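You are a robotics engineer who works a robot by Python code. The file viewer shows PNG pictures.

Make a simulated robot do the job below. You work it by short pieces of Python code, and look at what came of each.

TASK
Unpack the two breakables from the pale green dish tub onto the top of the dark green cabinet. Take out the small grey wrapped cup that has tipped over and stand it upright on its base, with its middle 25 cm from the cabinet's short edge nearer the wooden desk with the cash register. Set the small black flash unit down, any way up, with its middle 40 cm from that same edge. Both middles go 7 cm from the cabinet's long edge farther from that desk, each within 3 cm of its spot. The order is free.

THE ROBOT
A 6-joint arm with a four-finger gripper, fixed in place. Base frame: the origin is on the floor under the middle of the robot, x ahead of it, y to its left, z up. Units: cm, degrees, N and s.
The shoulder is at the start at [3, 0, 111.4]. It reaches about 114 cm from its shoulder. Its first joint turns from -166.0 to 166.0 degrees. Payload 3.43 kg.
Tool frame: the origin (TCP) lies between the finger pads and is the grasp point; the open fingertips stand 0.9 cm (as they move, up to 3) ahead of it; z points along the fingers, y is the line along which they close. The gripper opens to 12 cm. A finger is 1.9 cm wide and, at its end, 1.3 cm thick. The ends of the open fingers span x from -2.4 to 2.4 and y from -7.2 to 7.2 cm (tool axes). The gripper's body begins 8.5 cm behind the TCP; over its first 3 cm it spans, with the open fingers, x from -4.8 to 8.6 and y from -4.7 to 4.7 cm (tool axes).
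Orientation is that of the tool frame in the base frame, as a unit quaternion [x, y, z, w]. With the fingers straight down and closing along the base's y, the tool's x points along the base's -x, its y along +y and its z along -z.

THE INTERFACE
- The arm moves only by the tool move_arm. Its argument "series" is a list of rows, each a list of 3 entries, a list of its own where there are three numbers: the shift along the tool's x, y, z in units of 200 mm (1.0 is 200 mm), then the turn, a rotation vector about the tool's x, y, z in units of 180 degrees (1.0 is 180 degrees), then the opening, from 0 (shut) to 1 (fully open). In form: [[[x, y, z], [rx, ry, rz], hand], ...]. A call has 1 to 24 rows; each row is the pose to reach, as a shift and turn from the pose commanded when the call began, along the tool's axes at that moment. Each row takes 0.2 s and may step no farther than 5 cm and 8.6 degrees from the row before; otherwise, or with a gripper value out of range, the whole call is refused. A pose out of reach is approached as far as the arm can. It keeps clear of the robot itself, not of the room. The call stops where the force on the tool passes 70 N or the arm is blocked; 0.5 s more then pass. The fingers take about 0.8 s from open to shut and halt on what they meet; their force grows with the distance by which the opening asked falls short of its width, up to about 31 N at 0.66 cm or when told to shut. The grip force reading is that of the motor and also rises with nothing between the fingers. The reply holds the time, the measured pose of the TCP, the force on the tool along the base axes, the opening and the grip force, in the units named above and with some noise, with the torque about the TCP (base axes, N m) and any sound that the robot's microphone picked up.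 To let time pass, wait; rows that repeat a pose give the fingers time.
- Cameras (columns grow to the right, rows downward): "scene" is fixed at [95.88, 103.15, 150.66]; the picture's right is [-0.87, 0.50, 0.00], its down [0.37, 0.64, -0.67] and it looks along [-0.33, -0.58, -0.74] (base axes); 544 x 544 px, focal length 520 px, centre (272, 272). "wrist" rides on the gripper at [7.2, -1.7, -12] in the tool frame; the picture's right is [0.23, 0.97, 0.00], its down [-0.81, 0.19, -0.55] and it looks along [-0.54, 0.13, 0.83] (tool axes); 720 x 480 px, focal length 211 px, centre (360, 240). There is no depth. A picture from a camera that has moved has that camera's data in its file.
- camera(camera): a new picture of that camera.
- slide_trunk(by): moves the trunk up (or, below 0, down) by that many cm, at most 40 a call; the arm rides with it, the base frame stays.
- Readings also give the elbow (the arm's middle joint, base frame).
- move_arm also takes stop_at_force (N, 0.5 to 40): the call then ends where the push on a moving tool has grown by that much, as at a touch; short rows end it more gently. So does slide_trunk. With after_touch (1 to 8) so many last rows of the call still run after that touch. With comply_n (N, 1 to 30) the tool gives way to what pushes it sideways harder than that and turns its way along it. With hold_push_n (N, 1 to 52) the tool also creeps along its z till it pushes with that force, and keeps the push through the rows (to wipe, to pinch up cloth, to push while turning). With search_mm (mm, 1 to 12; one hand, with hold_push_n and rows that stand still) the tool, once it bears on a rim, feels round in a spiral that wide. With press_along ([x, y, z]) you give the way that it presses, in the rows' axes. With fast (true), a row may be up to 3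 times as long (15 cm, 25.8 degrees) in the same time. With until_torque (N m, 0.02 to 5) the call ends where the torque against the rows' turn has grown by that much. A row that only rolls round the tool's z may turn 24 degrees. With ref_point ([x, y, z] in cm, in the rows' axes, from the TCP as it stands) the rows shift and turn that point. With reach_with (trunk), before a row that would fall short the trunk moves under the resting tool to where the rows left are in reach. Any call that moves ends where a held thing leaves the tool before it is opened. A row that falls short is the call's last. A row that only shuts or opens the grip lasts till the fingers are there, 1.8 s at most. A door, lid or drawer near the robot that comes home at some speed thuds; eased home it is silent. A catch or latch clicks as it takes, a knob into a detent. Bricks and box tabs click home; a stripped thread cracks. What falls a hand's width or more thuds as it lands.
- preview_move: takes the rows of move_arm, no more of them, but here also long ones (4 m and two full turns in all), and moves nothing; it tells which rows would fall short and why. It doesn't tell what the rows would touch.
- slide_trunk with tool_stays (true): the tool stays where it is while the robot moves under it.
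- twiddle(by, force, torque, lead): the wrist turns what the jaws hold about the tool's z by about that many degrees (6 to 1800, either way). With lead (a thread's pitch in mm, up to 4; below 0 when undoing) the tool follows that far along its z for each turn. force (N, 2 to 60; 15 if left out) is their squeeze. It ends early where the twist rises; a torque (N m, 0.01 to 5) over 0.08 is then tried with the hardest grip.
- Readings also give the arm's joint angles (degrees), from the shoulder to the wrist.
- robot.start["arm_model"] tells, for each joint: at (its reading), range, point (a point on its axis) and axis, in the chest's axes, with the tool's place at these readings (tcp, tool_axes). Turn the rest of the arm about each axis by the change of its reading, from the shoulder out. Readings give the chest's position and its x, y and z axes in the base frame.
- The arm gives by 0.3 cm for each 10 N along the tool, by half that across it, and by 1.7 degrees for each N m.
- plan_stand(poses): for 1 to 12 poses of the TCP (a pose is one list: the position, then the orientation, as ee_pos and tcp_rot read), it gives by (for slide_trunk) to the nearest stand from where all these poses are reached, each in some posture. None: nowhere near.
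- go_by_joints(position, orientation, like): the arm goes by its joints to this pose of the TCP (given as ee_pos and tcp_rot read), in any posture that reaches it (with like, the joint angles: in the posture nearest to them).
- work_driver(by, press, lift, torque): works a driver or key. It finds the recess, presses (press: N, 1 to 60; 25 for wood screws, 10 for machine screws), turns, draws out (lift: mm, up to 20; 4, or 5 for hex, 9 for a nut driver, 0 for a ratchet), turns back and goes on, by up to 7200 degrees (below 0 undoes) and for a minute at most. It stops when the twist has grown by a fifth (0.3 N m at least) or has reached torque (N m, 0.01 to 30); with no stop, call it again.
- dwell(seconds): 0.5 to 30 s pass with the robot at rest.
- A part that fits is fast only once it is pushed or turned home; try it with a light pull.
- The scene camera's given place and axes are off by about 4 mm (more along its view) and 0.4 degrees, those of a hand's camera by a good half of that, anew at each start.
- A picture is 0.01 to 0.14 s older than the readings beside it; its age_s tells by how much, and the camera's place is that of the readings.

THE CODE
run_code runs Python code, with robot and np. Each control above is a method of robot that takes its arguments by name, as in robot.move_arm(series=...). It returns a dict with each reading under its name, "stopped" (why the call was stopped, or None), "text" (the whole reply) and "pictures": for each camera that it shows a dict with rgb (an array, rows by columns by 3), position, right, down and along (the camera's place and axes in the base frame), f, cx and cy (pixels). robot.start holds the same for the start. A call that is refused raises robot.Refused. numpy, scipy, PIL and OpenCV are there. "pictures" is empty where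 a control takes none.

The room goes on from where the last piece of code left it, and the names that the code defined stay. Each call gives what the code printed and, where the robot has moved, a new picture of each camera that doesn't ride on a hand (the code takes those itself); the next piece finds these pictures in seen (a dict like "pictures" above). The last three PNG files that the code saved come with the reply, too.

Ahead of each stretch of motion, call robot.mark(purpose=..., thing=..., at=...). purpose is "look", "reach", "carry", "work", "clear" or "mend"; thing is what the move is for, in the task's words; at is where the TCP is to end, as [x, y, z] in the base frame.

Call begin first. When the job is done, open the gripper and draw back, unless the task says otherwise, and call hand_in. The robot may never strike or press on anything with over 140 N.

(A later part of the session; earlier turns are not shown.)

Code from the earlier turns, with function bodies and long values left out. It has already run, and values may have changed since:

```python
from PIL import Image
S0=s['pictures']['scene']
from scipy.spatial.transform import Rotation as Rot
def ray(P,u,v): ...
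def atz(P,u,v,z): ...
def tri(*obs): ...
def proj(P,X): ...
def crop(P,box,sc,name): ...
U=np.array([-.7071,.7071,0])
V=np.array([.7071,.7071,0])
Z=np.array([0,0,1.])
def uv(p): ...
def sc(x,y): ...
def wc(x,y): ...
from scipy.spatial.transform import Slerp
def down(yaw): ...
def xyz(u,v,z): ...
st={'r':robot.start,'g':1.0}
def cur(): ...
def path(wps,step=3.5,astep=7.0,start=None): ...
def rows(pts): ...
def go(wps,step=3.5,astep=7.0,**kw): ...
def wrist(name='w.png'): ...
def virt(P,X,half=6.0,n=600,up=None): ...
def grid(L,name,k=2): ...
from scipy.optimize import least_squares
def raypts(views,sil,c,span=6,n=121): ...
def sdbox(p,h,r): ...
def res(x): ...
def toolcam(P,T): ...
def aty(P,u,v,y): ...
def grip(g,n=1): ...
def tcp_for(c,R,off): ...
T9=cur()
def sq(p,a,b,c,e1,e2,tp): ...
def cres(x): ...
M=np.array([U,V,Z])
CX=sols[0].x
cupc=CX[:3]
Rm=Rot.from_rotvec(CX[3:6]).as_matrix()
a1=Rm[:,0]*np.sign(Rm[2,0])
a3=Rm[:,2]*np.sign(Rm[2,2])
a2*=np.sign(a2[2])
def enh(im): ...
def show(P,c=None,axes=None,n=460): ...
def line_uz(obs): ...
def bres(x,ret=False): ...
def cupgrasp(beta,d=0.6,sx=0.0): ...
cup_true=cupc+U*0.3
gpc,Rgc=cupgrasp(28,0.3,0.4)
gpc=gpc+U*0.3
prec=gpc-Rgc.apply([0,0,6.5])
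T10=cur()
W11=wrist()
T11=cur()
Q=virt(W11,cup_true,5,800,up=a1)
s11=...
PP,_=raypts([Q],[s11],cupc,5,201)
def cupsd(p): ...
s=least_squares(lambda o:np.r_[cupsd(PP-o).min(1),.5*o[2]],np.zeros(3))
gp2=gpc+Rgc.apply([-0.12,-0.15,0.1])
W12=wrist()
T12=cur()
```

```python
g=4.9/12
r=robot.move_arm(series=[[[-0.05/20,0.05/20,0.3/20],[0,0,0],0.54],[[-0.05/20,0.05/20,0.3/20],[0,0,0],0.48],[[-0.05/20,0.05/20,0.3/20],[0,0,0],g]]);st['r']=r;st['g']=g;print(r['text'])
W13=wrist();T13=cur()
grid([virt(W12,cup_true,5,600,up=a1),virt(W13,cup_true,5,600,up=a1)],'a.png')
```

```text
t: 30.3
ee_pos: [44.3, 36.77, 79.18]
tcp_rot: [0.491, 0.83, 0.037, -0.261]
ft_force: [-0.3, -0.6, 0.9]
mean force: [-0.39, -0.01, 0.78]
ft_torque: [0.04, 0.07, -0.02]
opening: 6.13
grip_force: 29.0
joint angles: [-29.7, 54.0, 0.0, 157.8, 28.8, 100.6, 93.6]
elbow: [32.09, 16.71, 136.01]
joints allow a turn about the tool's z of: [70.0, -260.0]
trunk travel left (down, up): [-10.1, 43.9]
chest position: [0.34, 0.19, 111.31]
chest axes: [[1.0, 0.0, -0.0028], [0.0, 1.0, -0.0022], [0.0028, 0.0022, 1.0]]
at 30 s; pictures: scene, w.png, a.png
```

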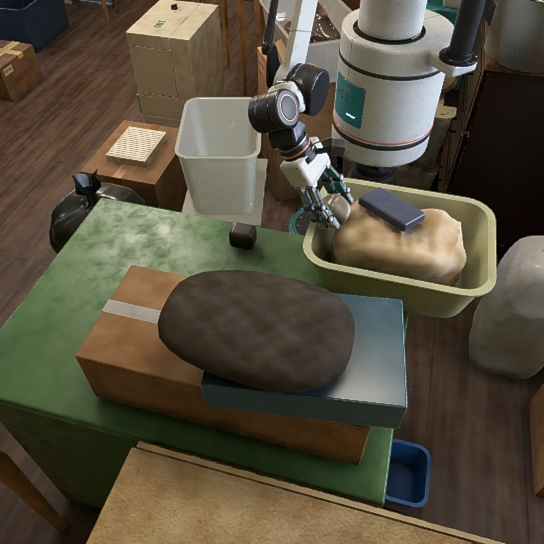

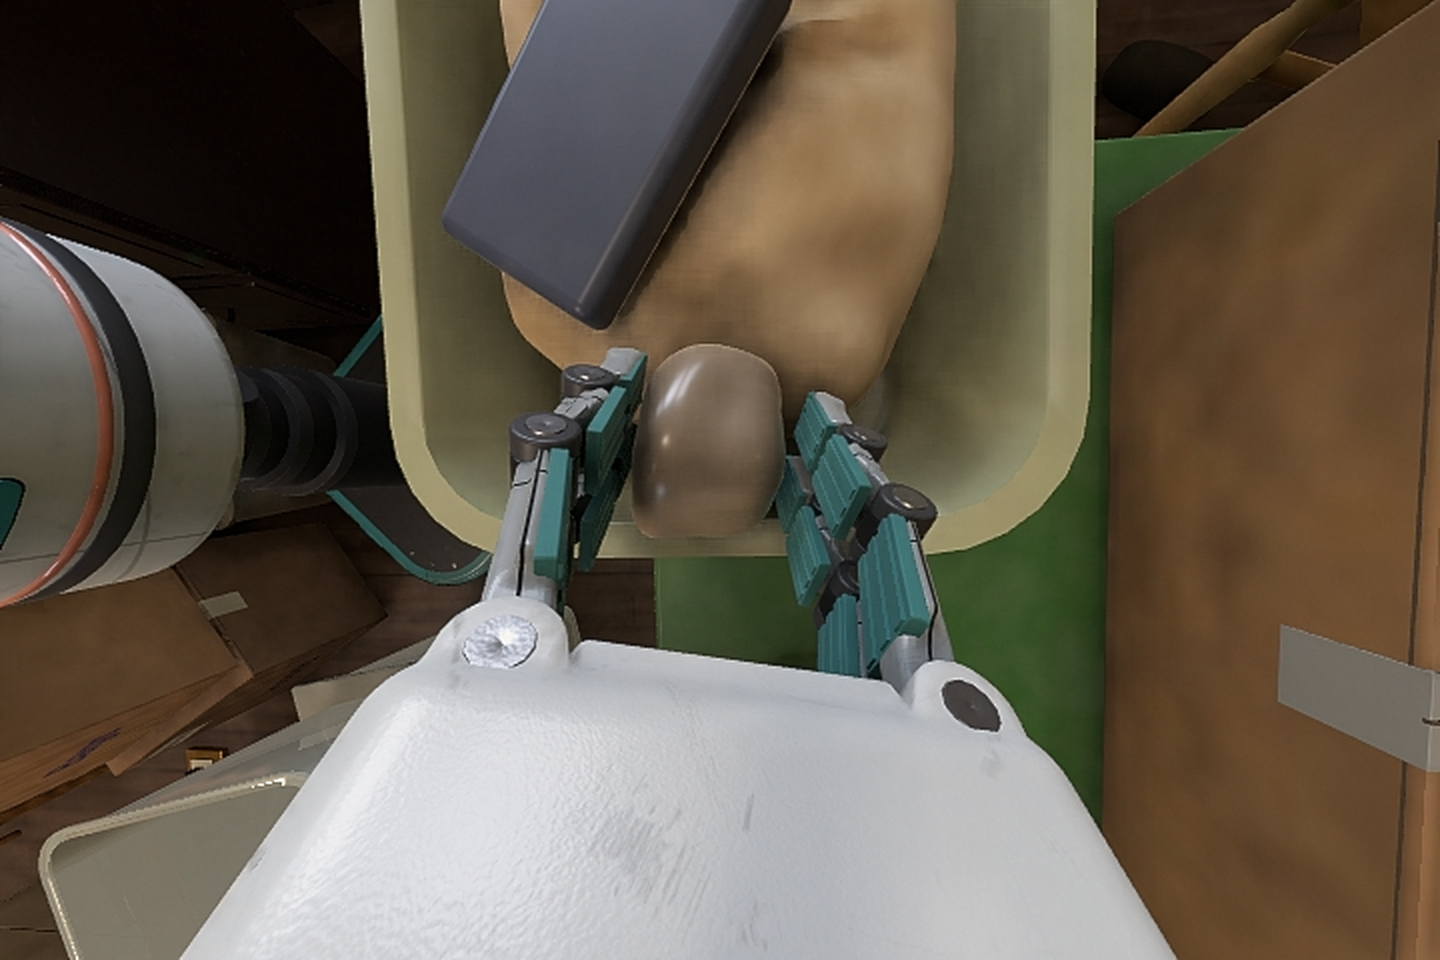

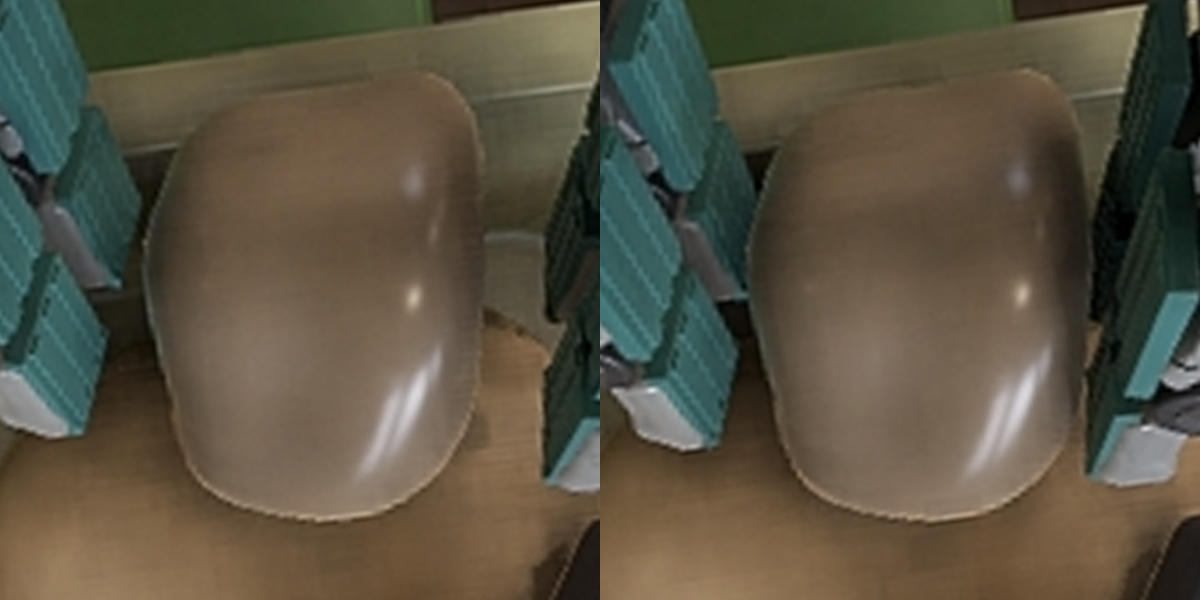

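```python
def scene(n=5):
    P=dict(S0);P['rgb']=np.mean([robot.camera(camera='scene')['pictures']['scene']['rgb'].astype(float) for _ in range(n)],0).round().astype(np.uint8);return P
cin=T13[1].inv().apply(cupc+V*(-0.1)+Z*0.1+a1*0.3-T13[0]);print(cin)
Rcup=Rot.from_matrix(np.array([np.cross(-a3,a1),-a3,a1]).T);Rin=T13[1].inv()*Rcup
p=T13[0]+Z*7-U*2.5
robot.mark(purpose='carry',thing='small grey wrapped cup',at=p.tolist())
r=go([(T13[0]+Z*2.5-U*0.3,T13[1],st['g']),(p,T13[1],st['g'])],step=1.8)
W14=wrist();T14=cur();S14=scene()
c=T14[0]+T14[1].apply(cin)
grid([virt(S14,c,7,600),virt(W14,c,5,600,up=a1)],'a.png')
```

```text
[-0.67  0.1   1.7 ]
t: 31.7
ee_pos: [46.11, 35.2, 85.96]
tcp_rot: [0.491, 0.83, 0.037, -0.262]
ft_force: [0.3, 0.2, 0.1]
ft_torque: [0.01, 0.01, 0.01]
opening: 6.13
grip_force: 27.9
joint angles: [-27.4, 45.7, 0.0, 149.8, 28.4, 101.7, 91.5]
elbow: [29.59, 13.34, 140.63]
joints allow a turn about the tool's z of: [80.0, -260.0]
trunk travel left (down, up): [-10.1, 43.9]
chest position: [0.35, 0.17, 111.31]
chest axes: [[1.0, 0.0001, -0.003], [-0.0001, 1.0, -0.002], [0.003, 0.002, 1.0]]
at 32 s; pictures: scene, w.png, a.png
```

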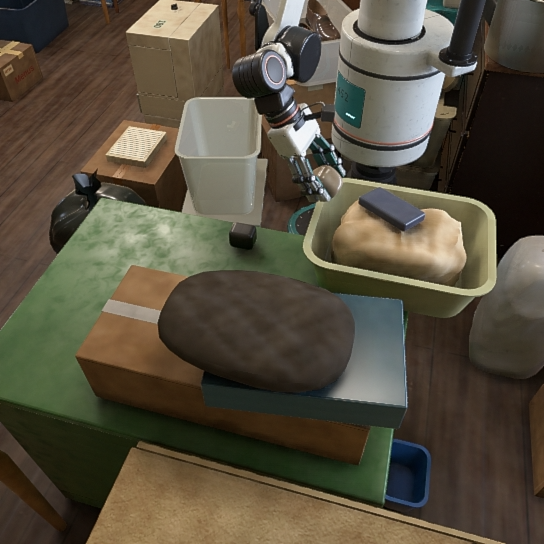

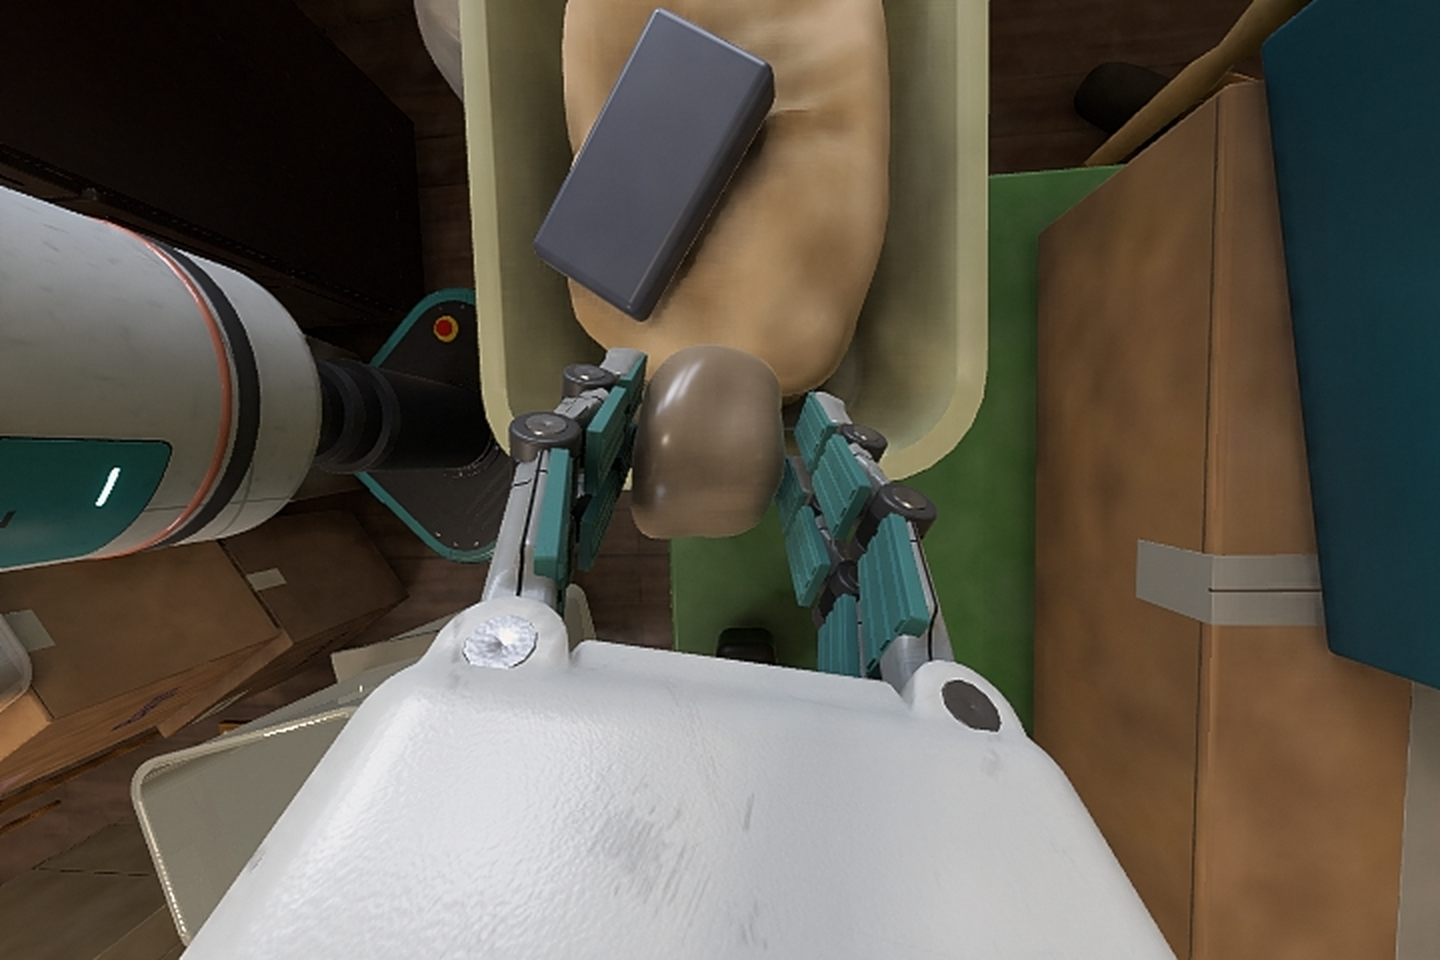

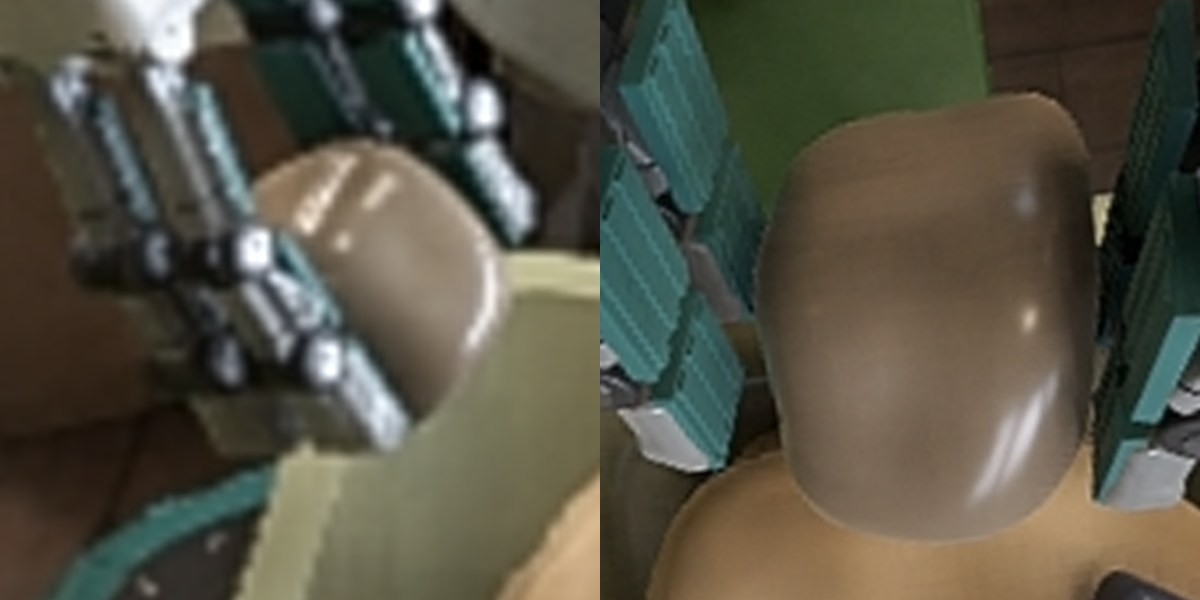

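```python
Rpl=Rot.from_euler('z',-45,degrees=True)*Rot.from_euler('y',1.5,degrees=True)*Rin.inv()
print('up axis',(Rpl*T13[1].inv()).apply(a1+0.03*a2))
hovc=xyz(25.1,7,68.3)-Rpl.apply(cin);g=st['g']
print(uv(hovc),'body corner',uv(hovc-2.6*Z+Rpl.apply([8.6,0,-8.5])))
sl=Slerp([0,1],Rot.concatenate([T14[1],Rpl]))
wps=[(xyz(42,7,84),sl(0.45),g),(hovc+Z*7+U*3,sl(0.92),g),(hovc,Rpl,g)]
pv=robot.preview_move(series=rows(wps+[(hovc-3.5*Z,Rpl,g)]))['text'];print(pv)
if pv.startswith('every'):
    robot.mark(purpose='carry',thing='small grey wrapped cup',at=(hovc-2.5*Z).tolist())
    r=go(wps,step=3,astep=6)
    W15=wrist();T15=cur();S15=scene()
    c=T15[0]+T15[1].apply(cin);print(uv(c))
    grid([virt(S15,c,7,600),virt(W15,c,5,600,up=Z)],'a.png')
```

```text
up axis [-0.  0.  1.]
[26.46  6.9  69.52] body corner [37.95  6.87 70.67]
every row is in reach
t: 35.1
ee_pos: [68.1, 13.36, 69.72]
tcp_rot: [0.374, 0.898, -0.088, 0.212]
ft_force: [0.0, 0.0, -0.7]
ft_torque: [-0.02, 0.02, -0.01]
opening: 6.13
grip_force: 28.2
joint angles: [-20.0, 66.5, 0.0, 160.6, -24.4, 79.0, 67.7]
elbow: [38.77, 13.0, 128.02]
joints allow a turn about the tool's z of: [100.0, -240.0]
trunk travel left (down, up): [-10.1, 43.9]
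chest position: [0.39, 0.17, 111.46]
chest axes: [[1.0, 0.0, -0.0036], [0.0, 1.0, -0.0017], [0.0036, 0.0017, 1.0]]
[25.27  6.64 68.49]
at 35 s; pictures: scene, w.png, a.png
```

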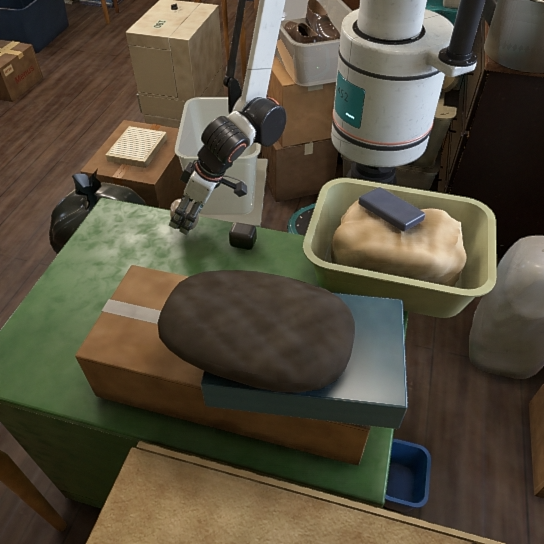

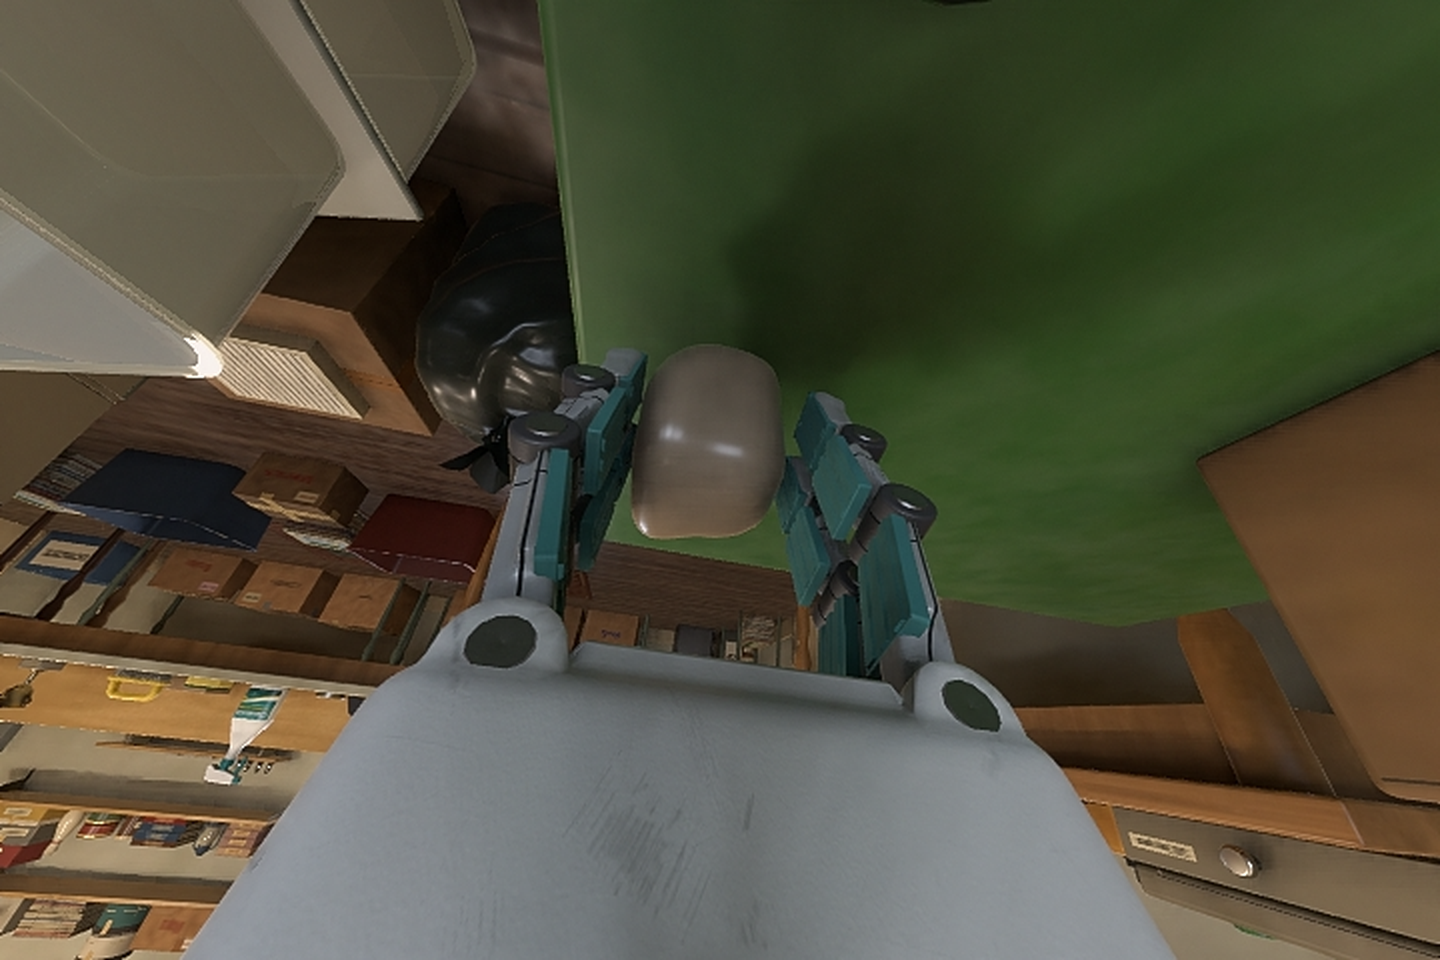

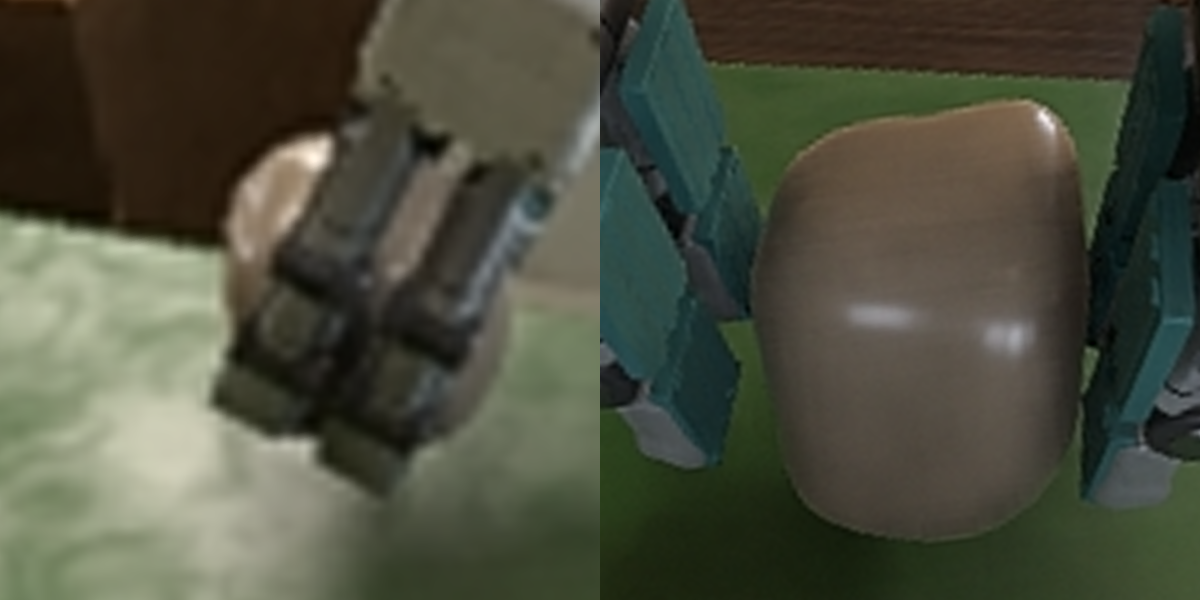

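```python
r=go([(hovc-Z*3.4+V*0.1,Rpl,st['g'])],step=0.27,stop_at_force=3)
W16=wrist();T16=cur();S16=scene()
c=T16[0]+T16[1].apply(cin);print(uv(c),'tip',uv(T16[0]+T16[1].apply([2.4,3,2.7])))
grid([virt(S16,c,7,600),virt(W16,c,5,600,up=Z)],'a.png')
```

```text
t: 38.1
ee_pos: [68.62, 13.45, 67.12]
tcp_rot: [0.368, 0.901, -0.092, 0.212]
ft_force: [1.2, -0.3, -0.3]
ft_torque: [0.02, -0.02, -0.01]
opening: 6.13
grip_force: 28.7
joint angles: [-20.0, 70.1, 0.0, 161.3, -24.7, 79.3, 67.0]
elbow: [39.64, 13.46, 125.14]
joints allow a turn about the tool's z of: [100.0, -240.0]
trunk travel left (down, up): [-10.1, 43.9]
chest position: [0.4, 0.17, 111.45]
chest axes: [[1.0, 0.0, -0.0037], [0.0, 1.0, -0.0017], [0.0037, 0.0017, 1.0]]
stopped in row 13: the force on the tool changed by as much as was asked; the commanded pose now lies on the row's line, as far along as the tool got
[24.96  7.08 65.9 ] tip [27.28  9.94 63.6 ]
at 38 s; pictures: scene, w.png, a.png
```

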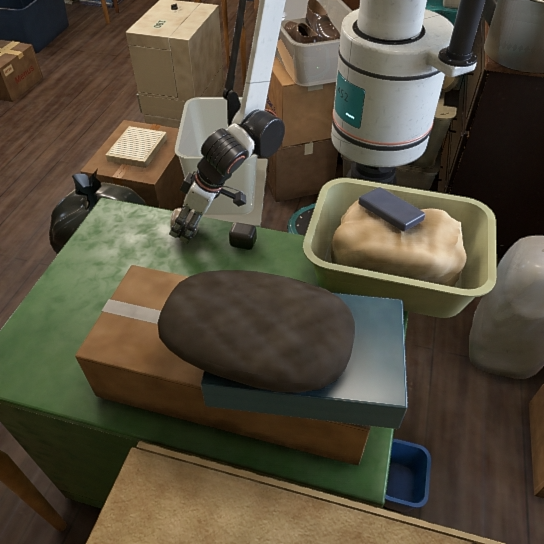

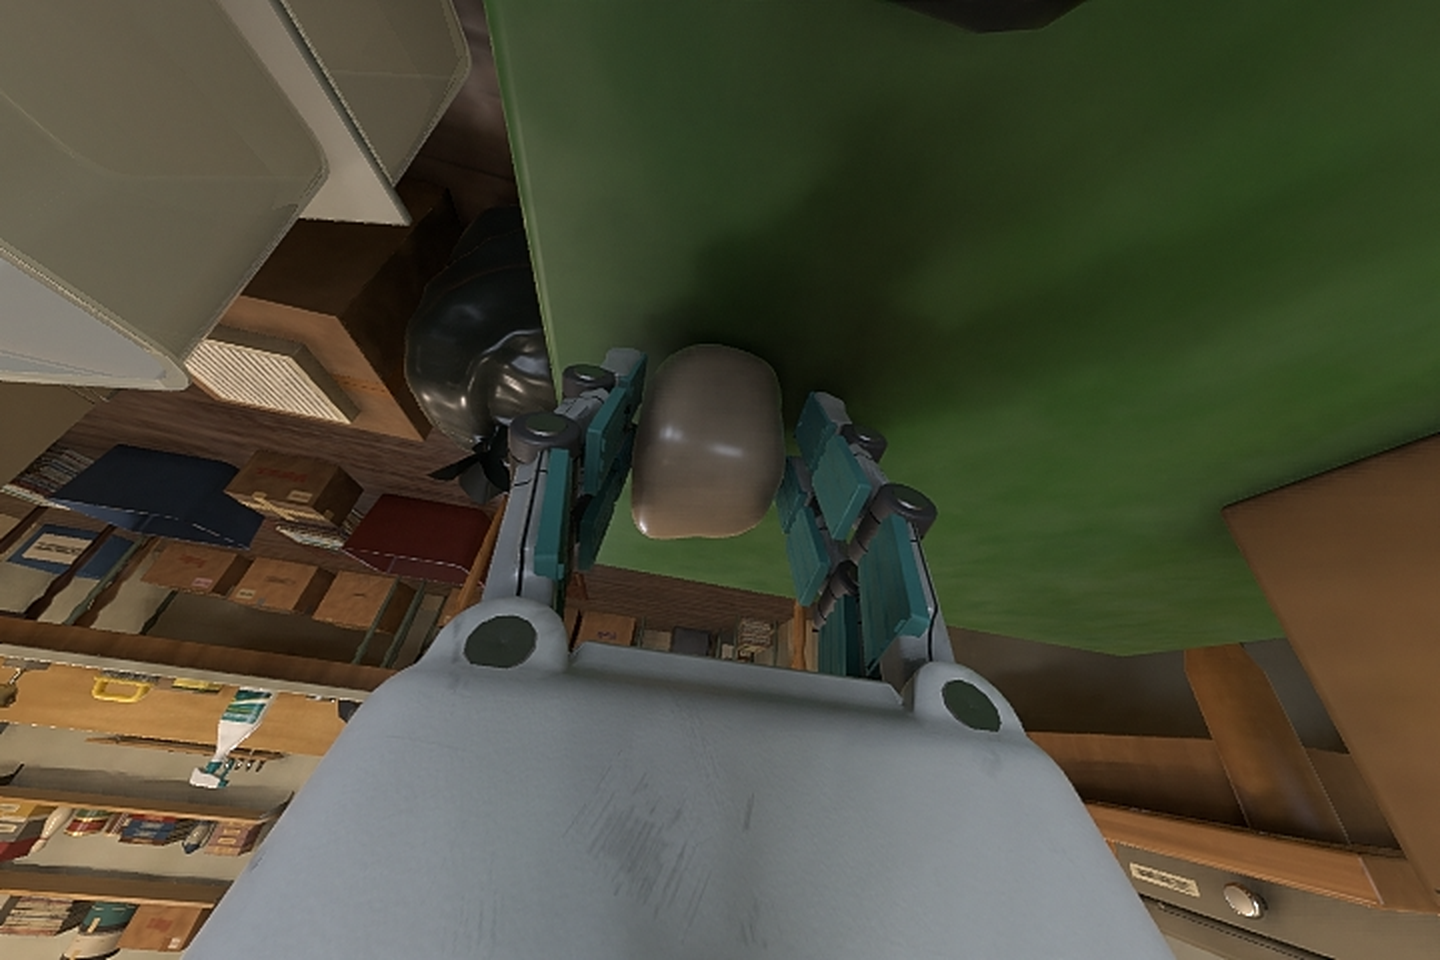

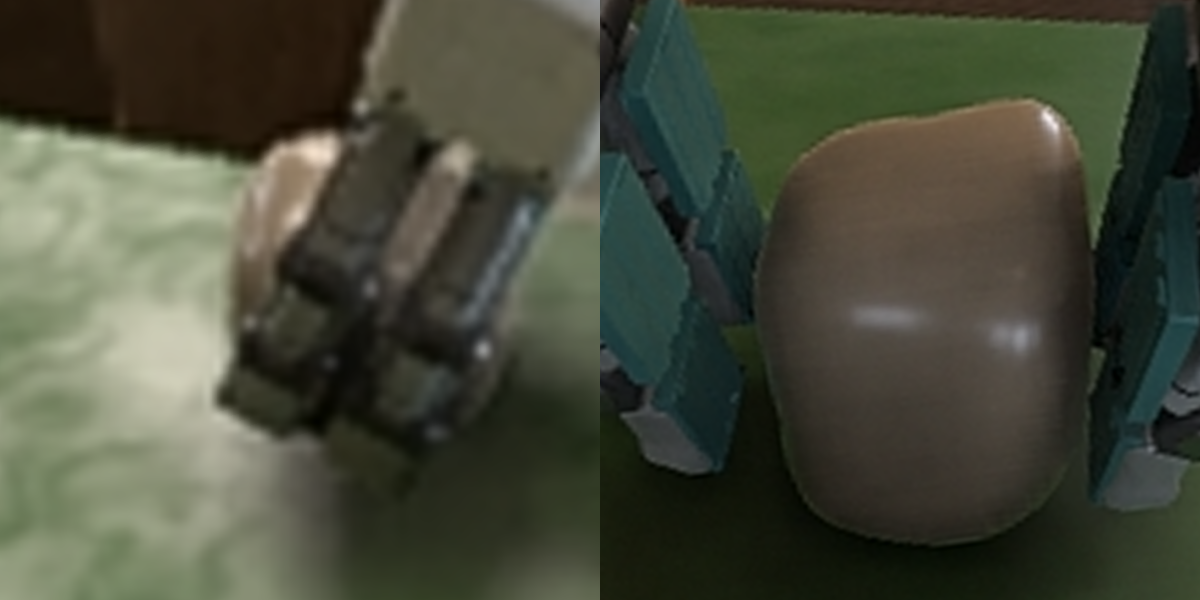

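```python
end=T16[0]+Z*13+U*3.5
robot.mark(purpose='clear',thing='small grey wrapped cup',at=end.tolist())
r=grip(0.7)
r=go([(end,T16[1],1.0)],step=2.5)
W17=wrist();T17=cur();S17=scene()
c=xyz(25,7,65.9)
grid([virt(S17,c,6,600),virt(W17,c,5,600,up=Z)],'a.png')
grid([np.array(Image.fromarray(P['rgb']).crop((80,160,520,360)).resize((1320,600),Image.BICUBIC)) for P in (S0,S17)],'b.png',1)
```

```text
t: 39.0
ee_pos: [68.57, 13.47, 67.09]
tcp_rot: [0.369, 0.9, -0.093, 0.211]
ft_force: [1.0, -0.4, 0.0]
mean force: [0.26, -0.22, 0.12]
ft_torque: [0.01, 0.01, -0.02]
opening: 8.35
grip_force: 0.0
joint angles: [-20.1, 70.1, 0.0, 161.3, -24.7, 79.4, 67.1]
elbow: [39.64, 13.46, 125.14]
joints allow a turn about the tool's z of: [100.0, -240.0]
trunk travel left (down, up): [-10.1, 43.9]
chest position: [0.4, 0.17, 111.46]
chest axes: [[1.0, 0.0, -0.0037], [0.0, 1.0, -0.0017], [0.0037, 0.0017, 1.0]]
t: 40.8
ee_pos: [66.21, 15.85, 79.92]
tcp_rot: [0.367, 0.901, -0.088, 0.213]
ft_force: [-0.3, 0.3, 0.1]
ft_torque: [-0.02, 0.02, -0.02]
opening: 11.94
grip_force: 0.1
joint angles: [-22.9, 52.8, 0.0, 154.1, -24.8, 80.0, 69.5]
elbow: [33.5, 12.7, 136.49]
joints allow a turn about the tool's z of: [100.0, -240.0]
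trunk travel left (down, up): [-10.1, 43.9]
chest position: [0.37, 0.18, 111.46]
chest axes: [[1.0, 0.0, -0.0034], [0.0, 1.0, -0.0018], [0.0034, 0.0018, 1.0]]
at 41 s; pictures: scene, w.png, a.png, b.png
```

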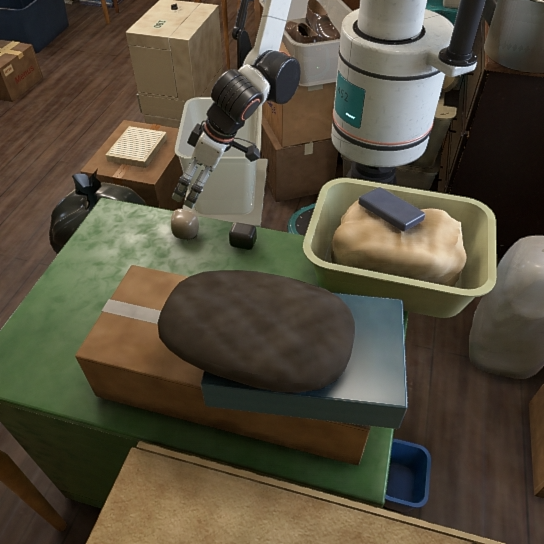

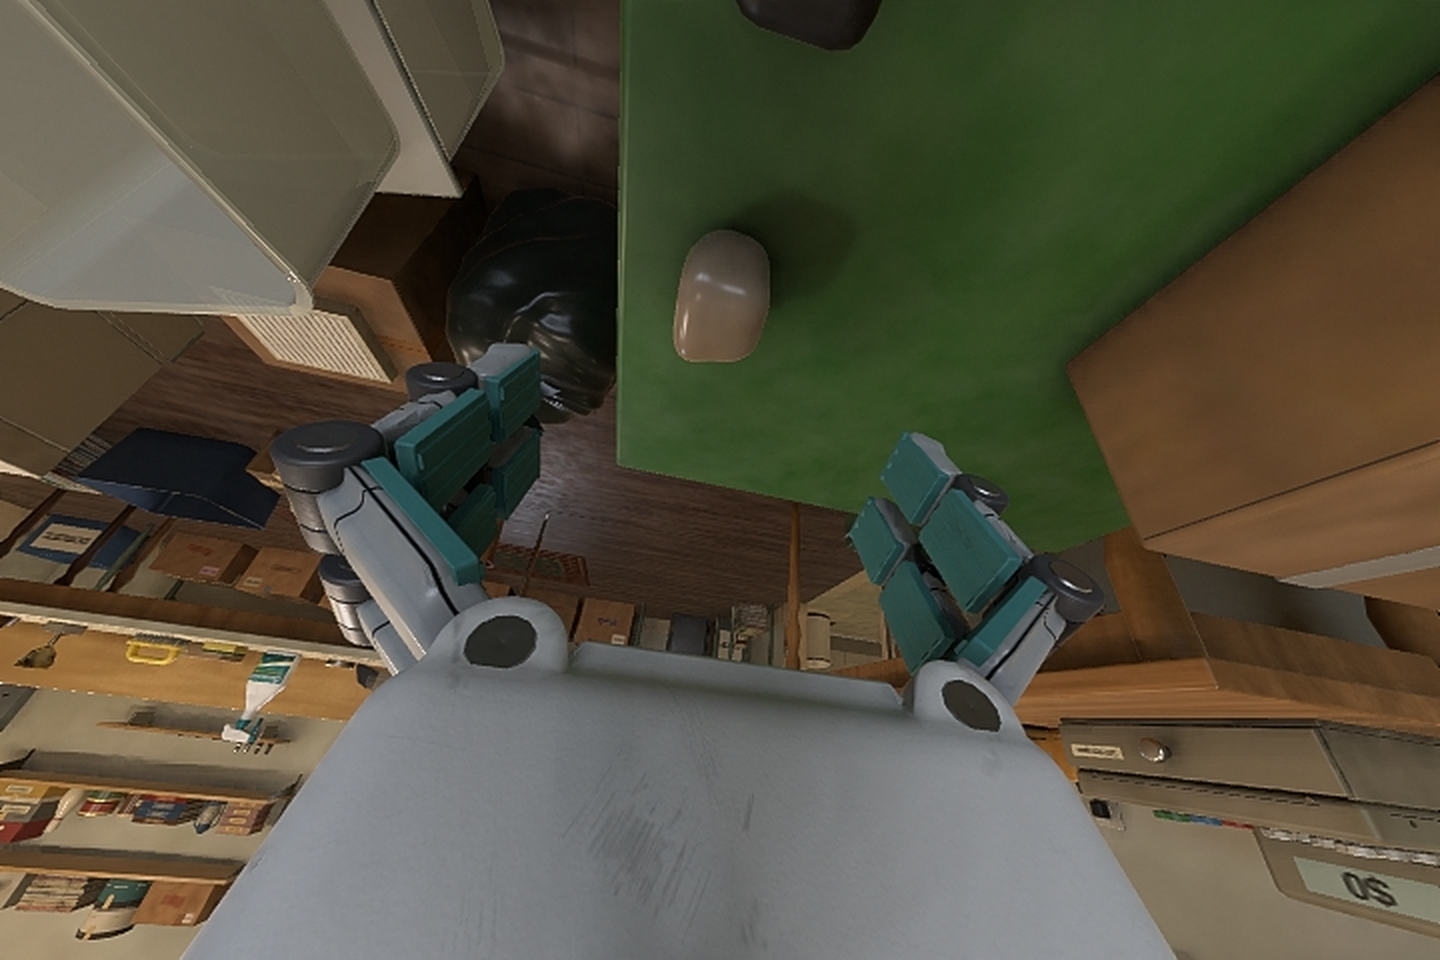

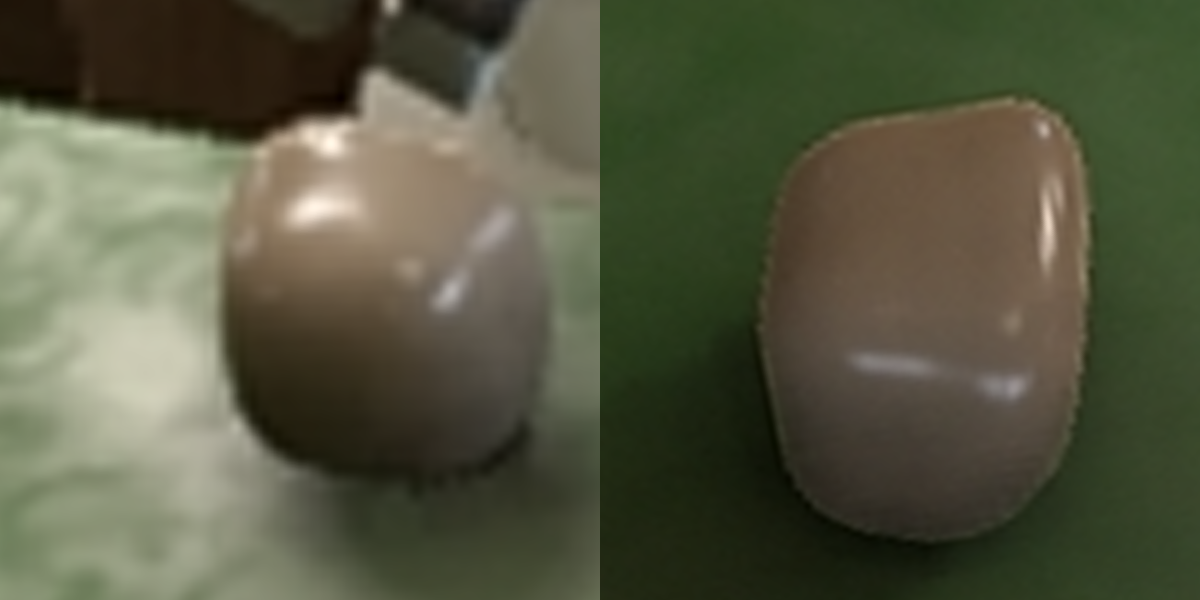

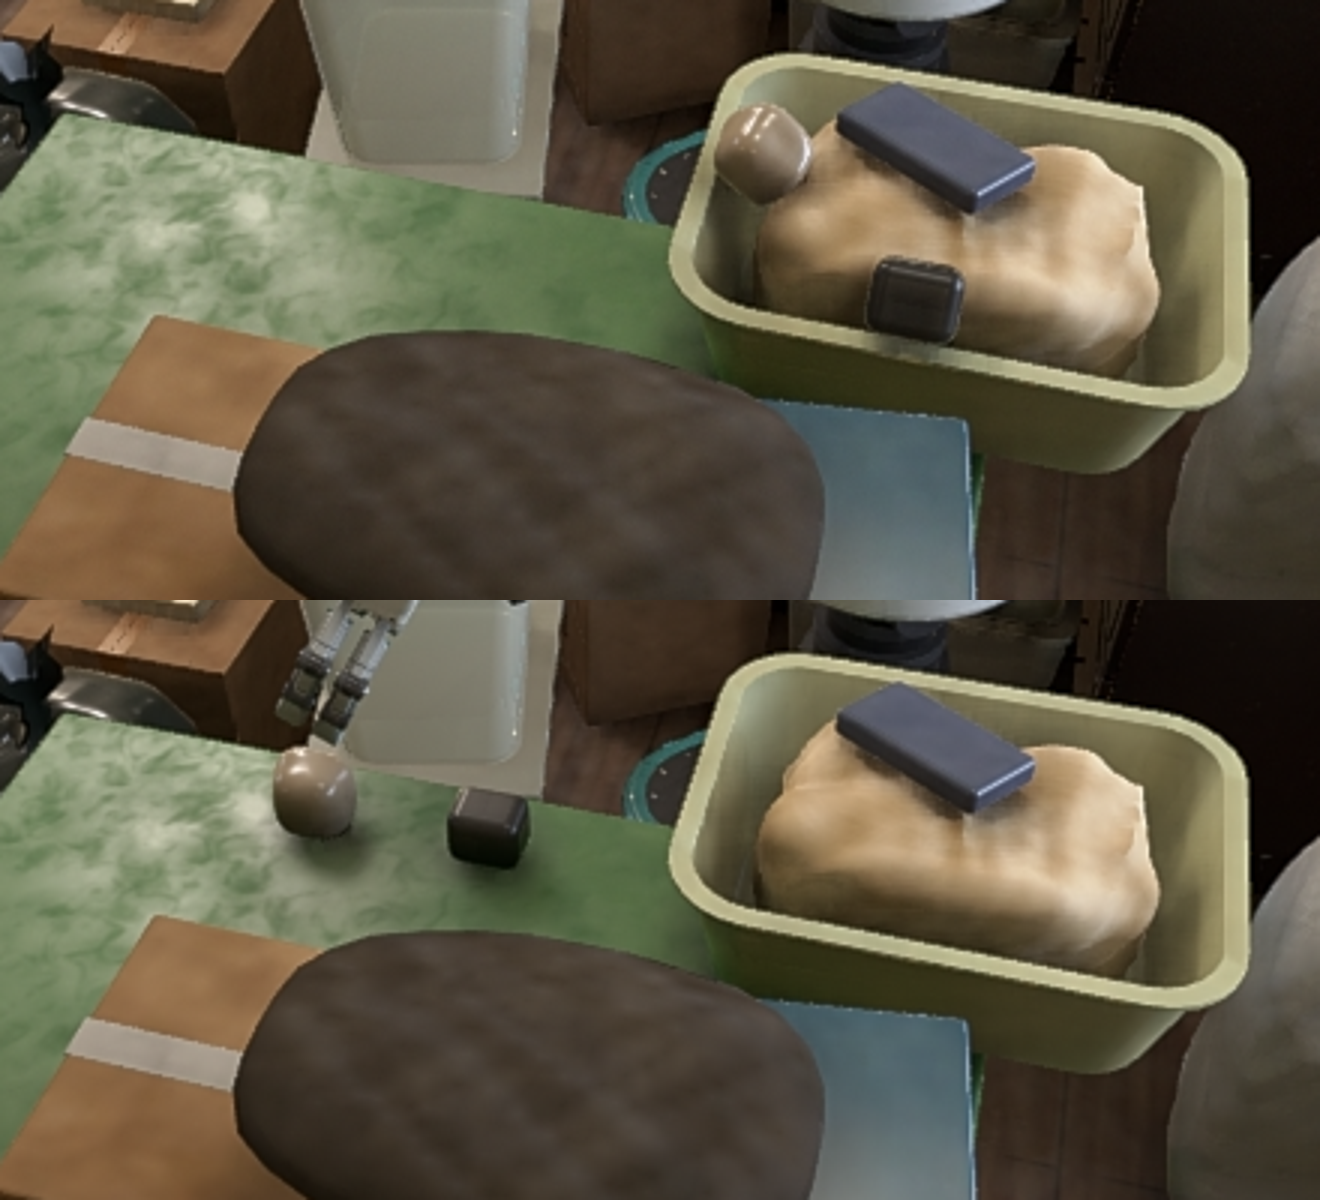

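```python
k=uv(atz(S17,252/2.5,495/2.5,63))
print('scene cup',uv(atz(S17,80+315/3,160+192/3,65.9))-k,'flash',uv(atz(S17,80+488/3,160+228/3,65.4))-k)
k=uv(atz(W17,617/2,464/2,63));Q=virt(W17,c,5,600,up=Z)
print('corner',k,'wrist cup',uv(atz(Q,325,320,65.9))-k)
```

```text
scene cup [26.3   6.48  2.9 ] flash [40.67  6.36  2.4 ]
corner [-0.76 -0.09 63.  ] wrist cup [26.13  6.64  2.9 ]
at 41 s; pictures: none, as the robot has not moved
```

Request:
hand_in()

```text
Handed in.
```

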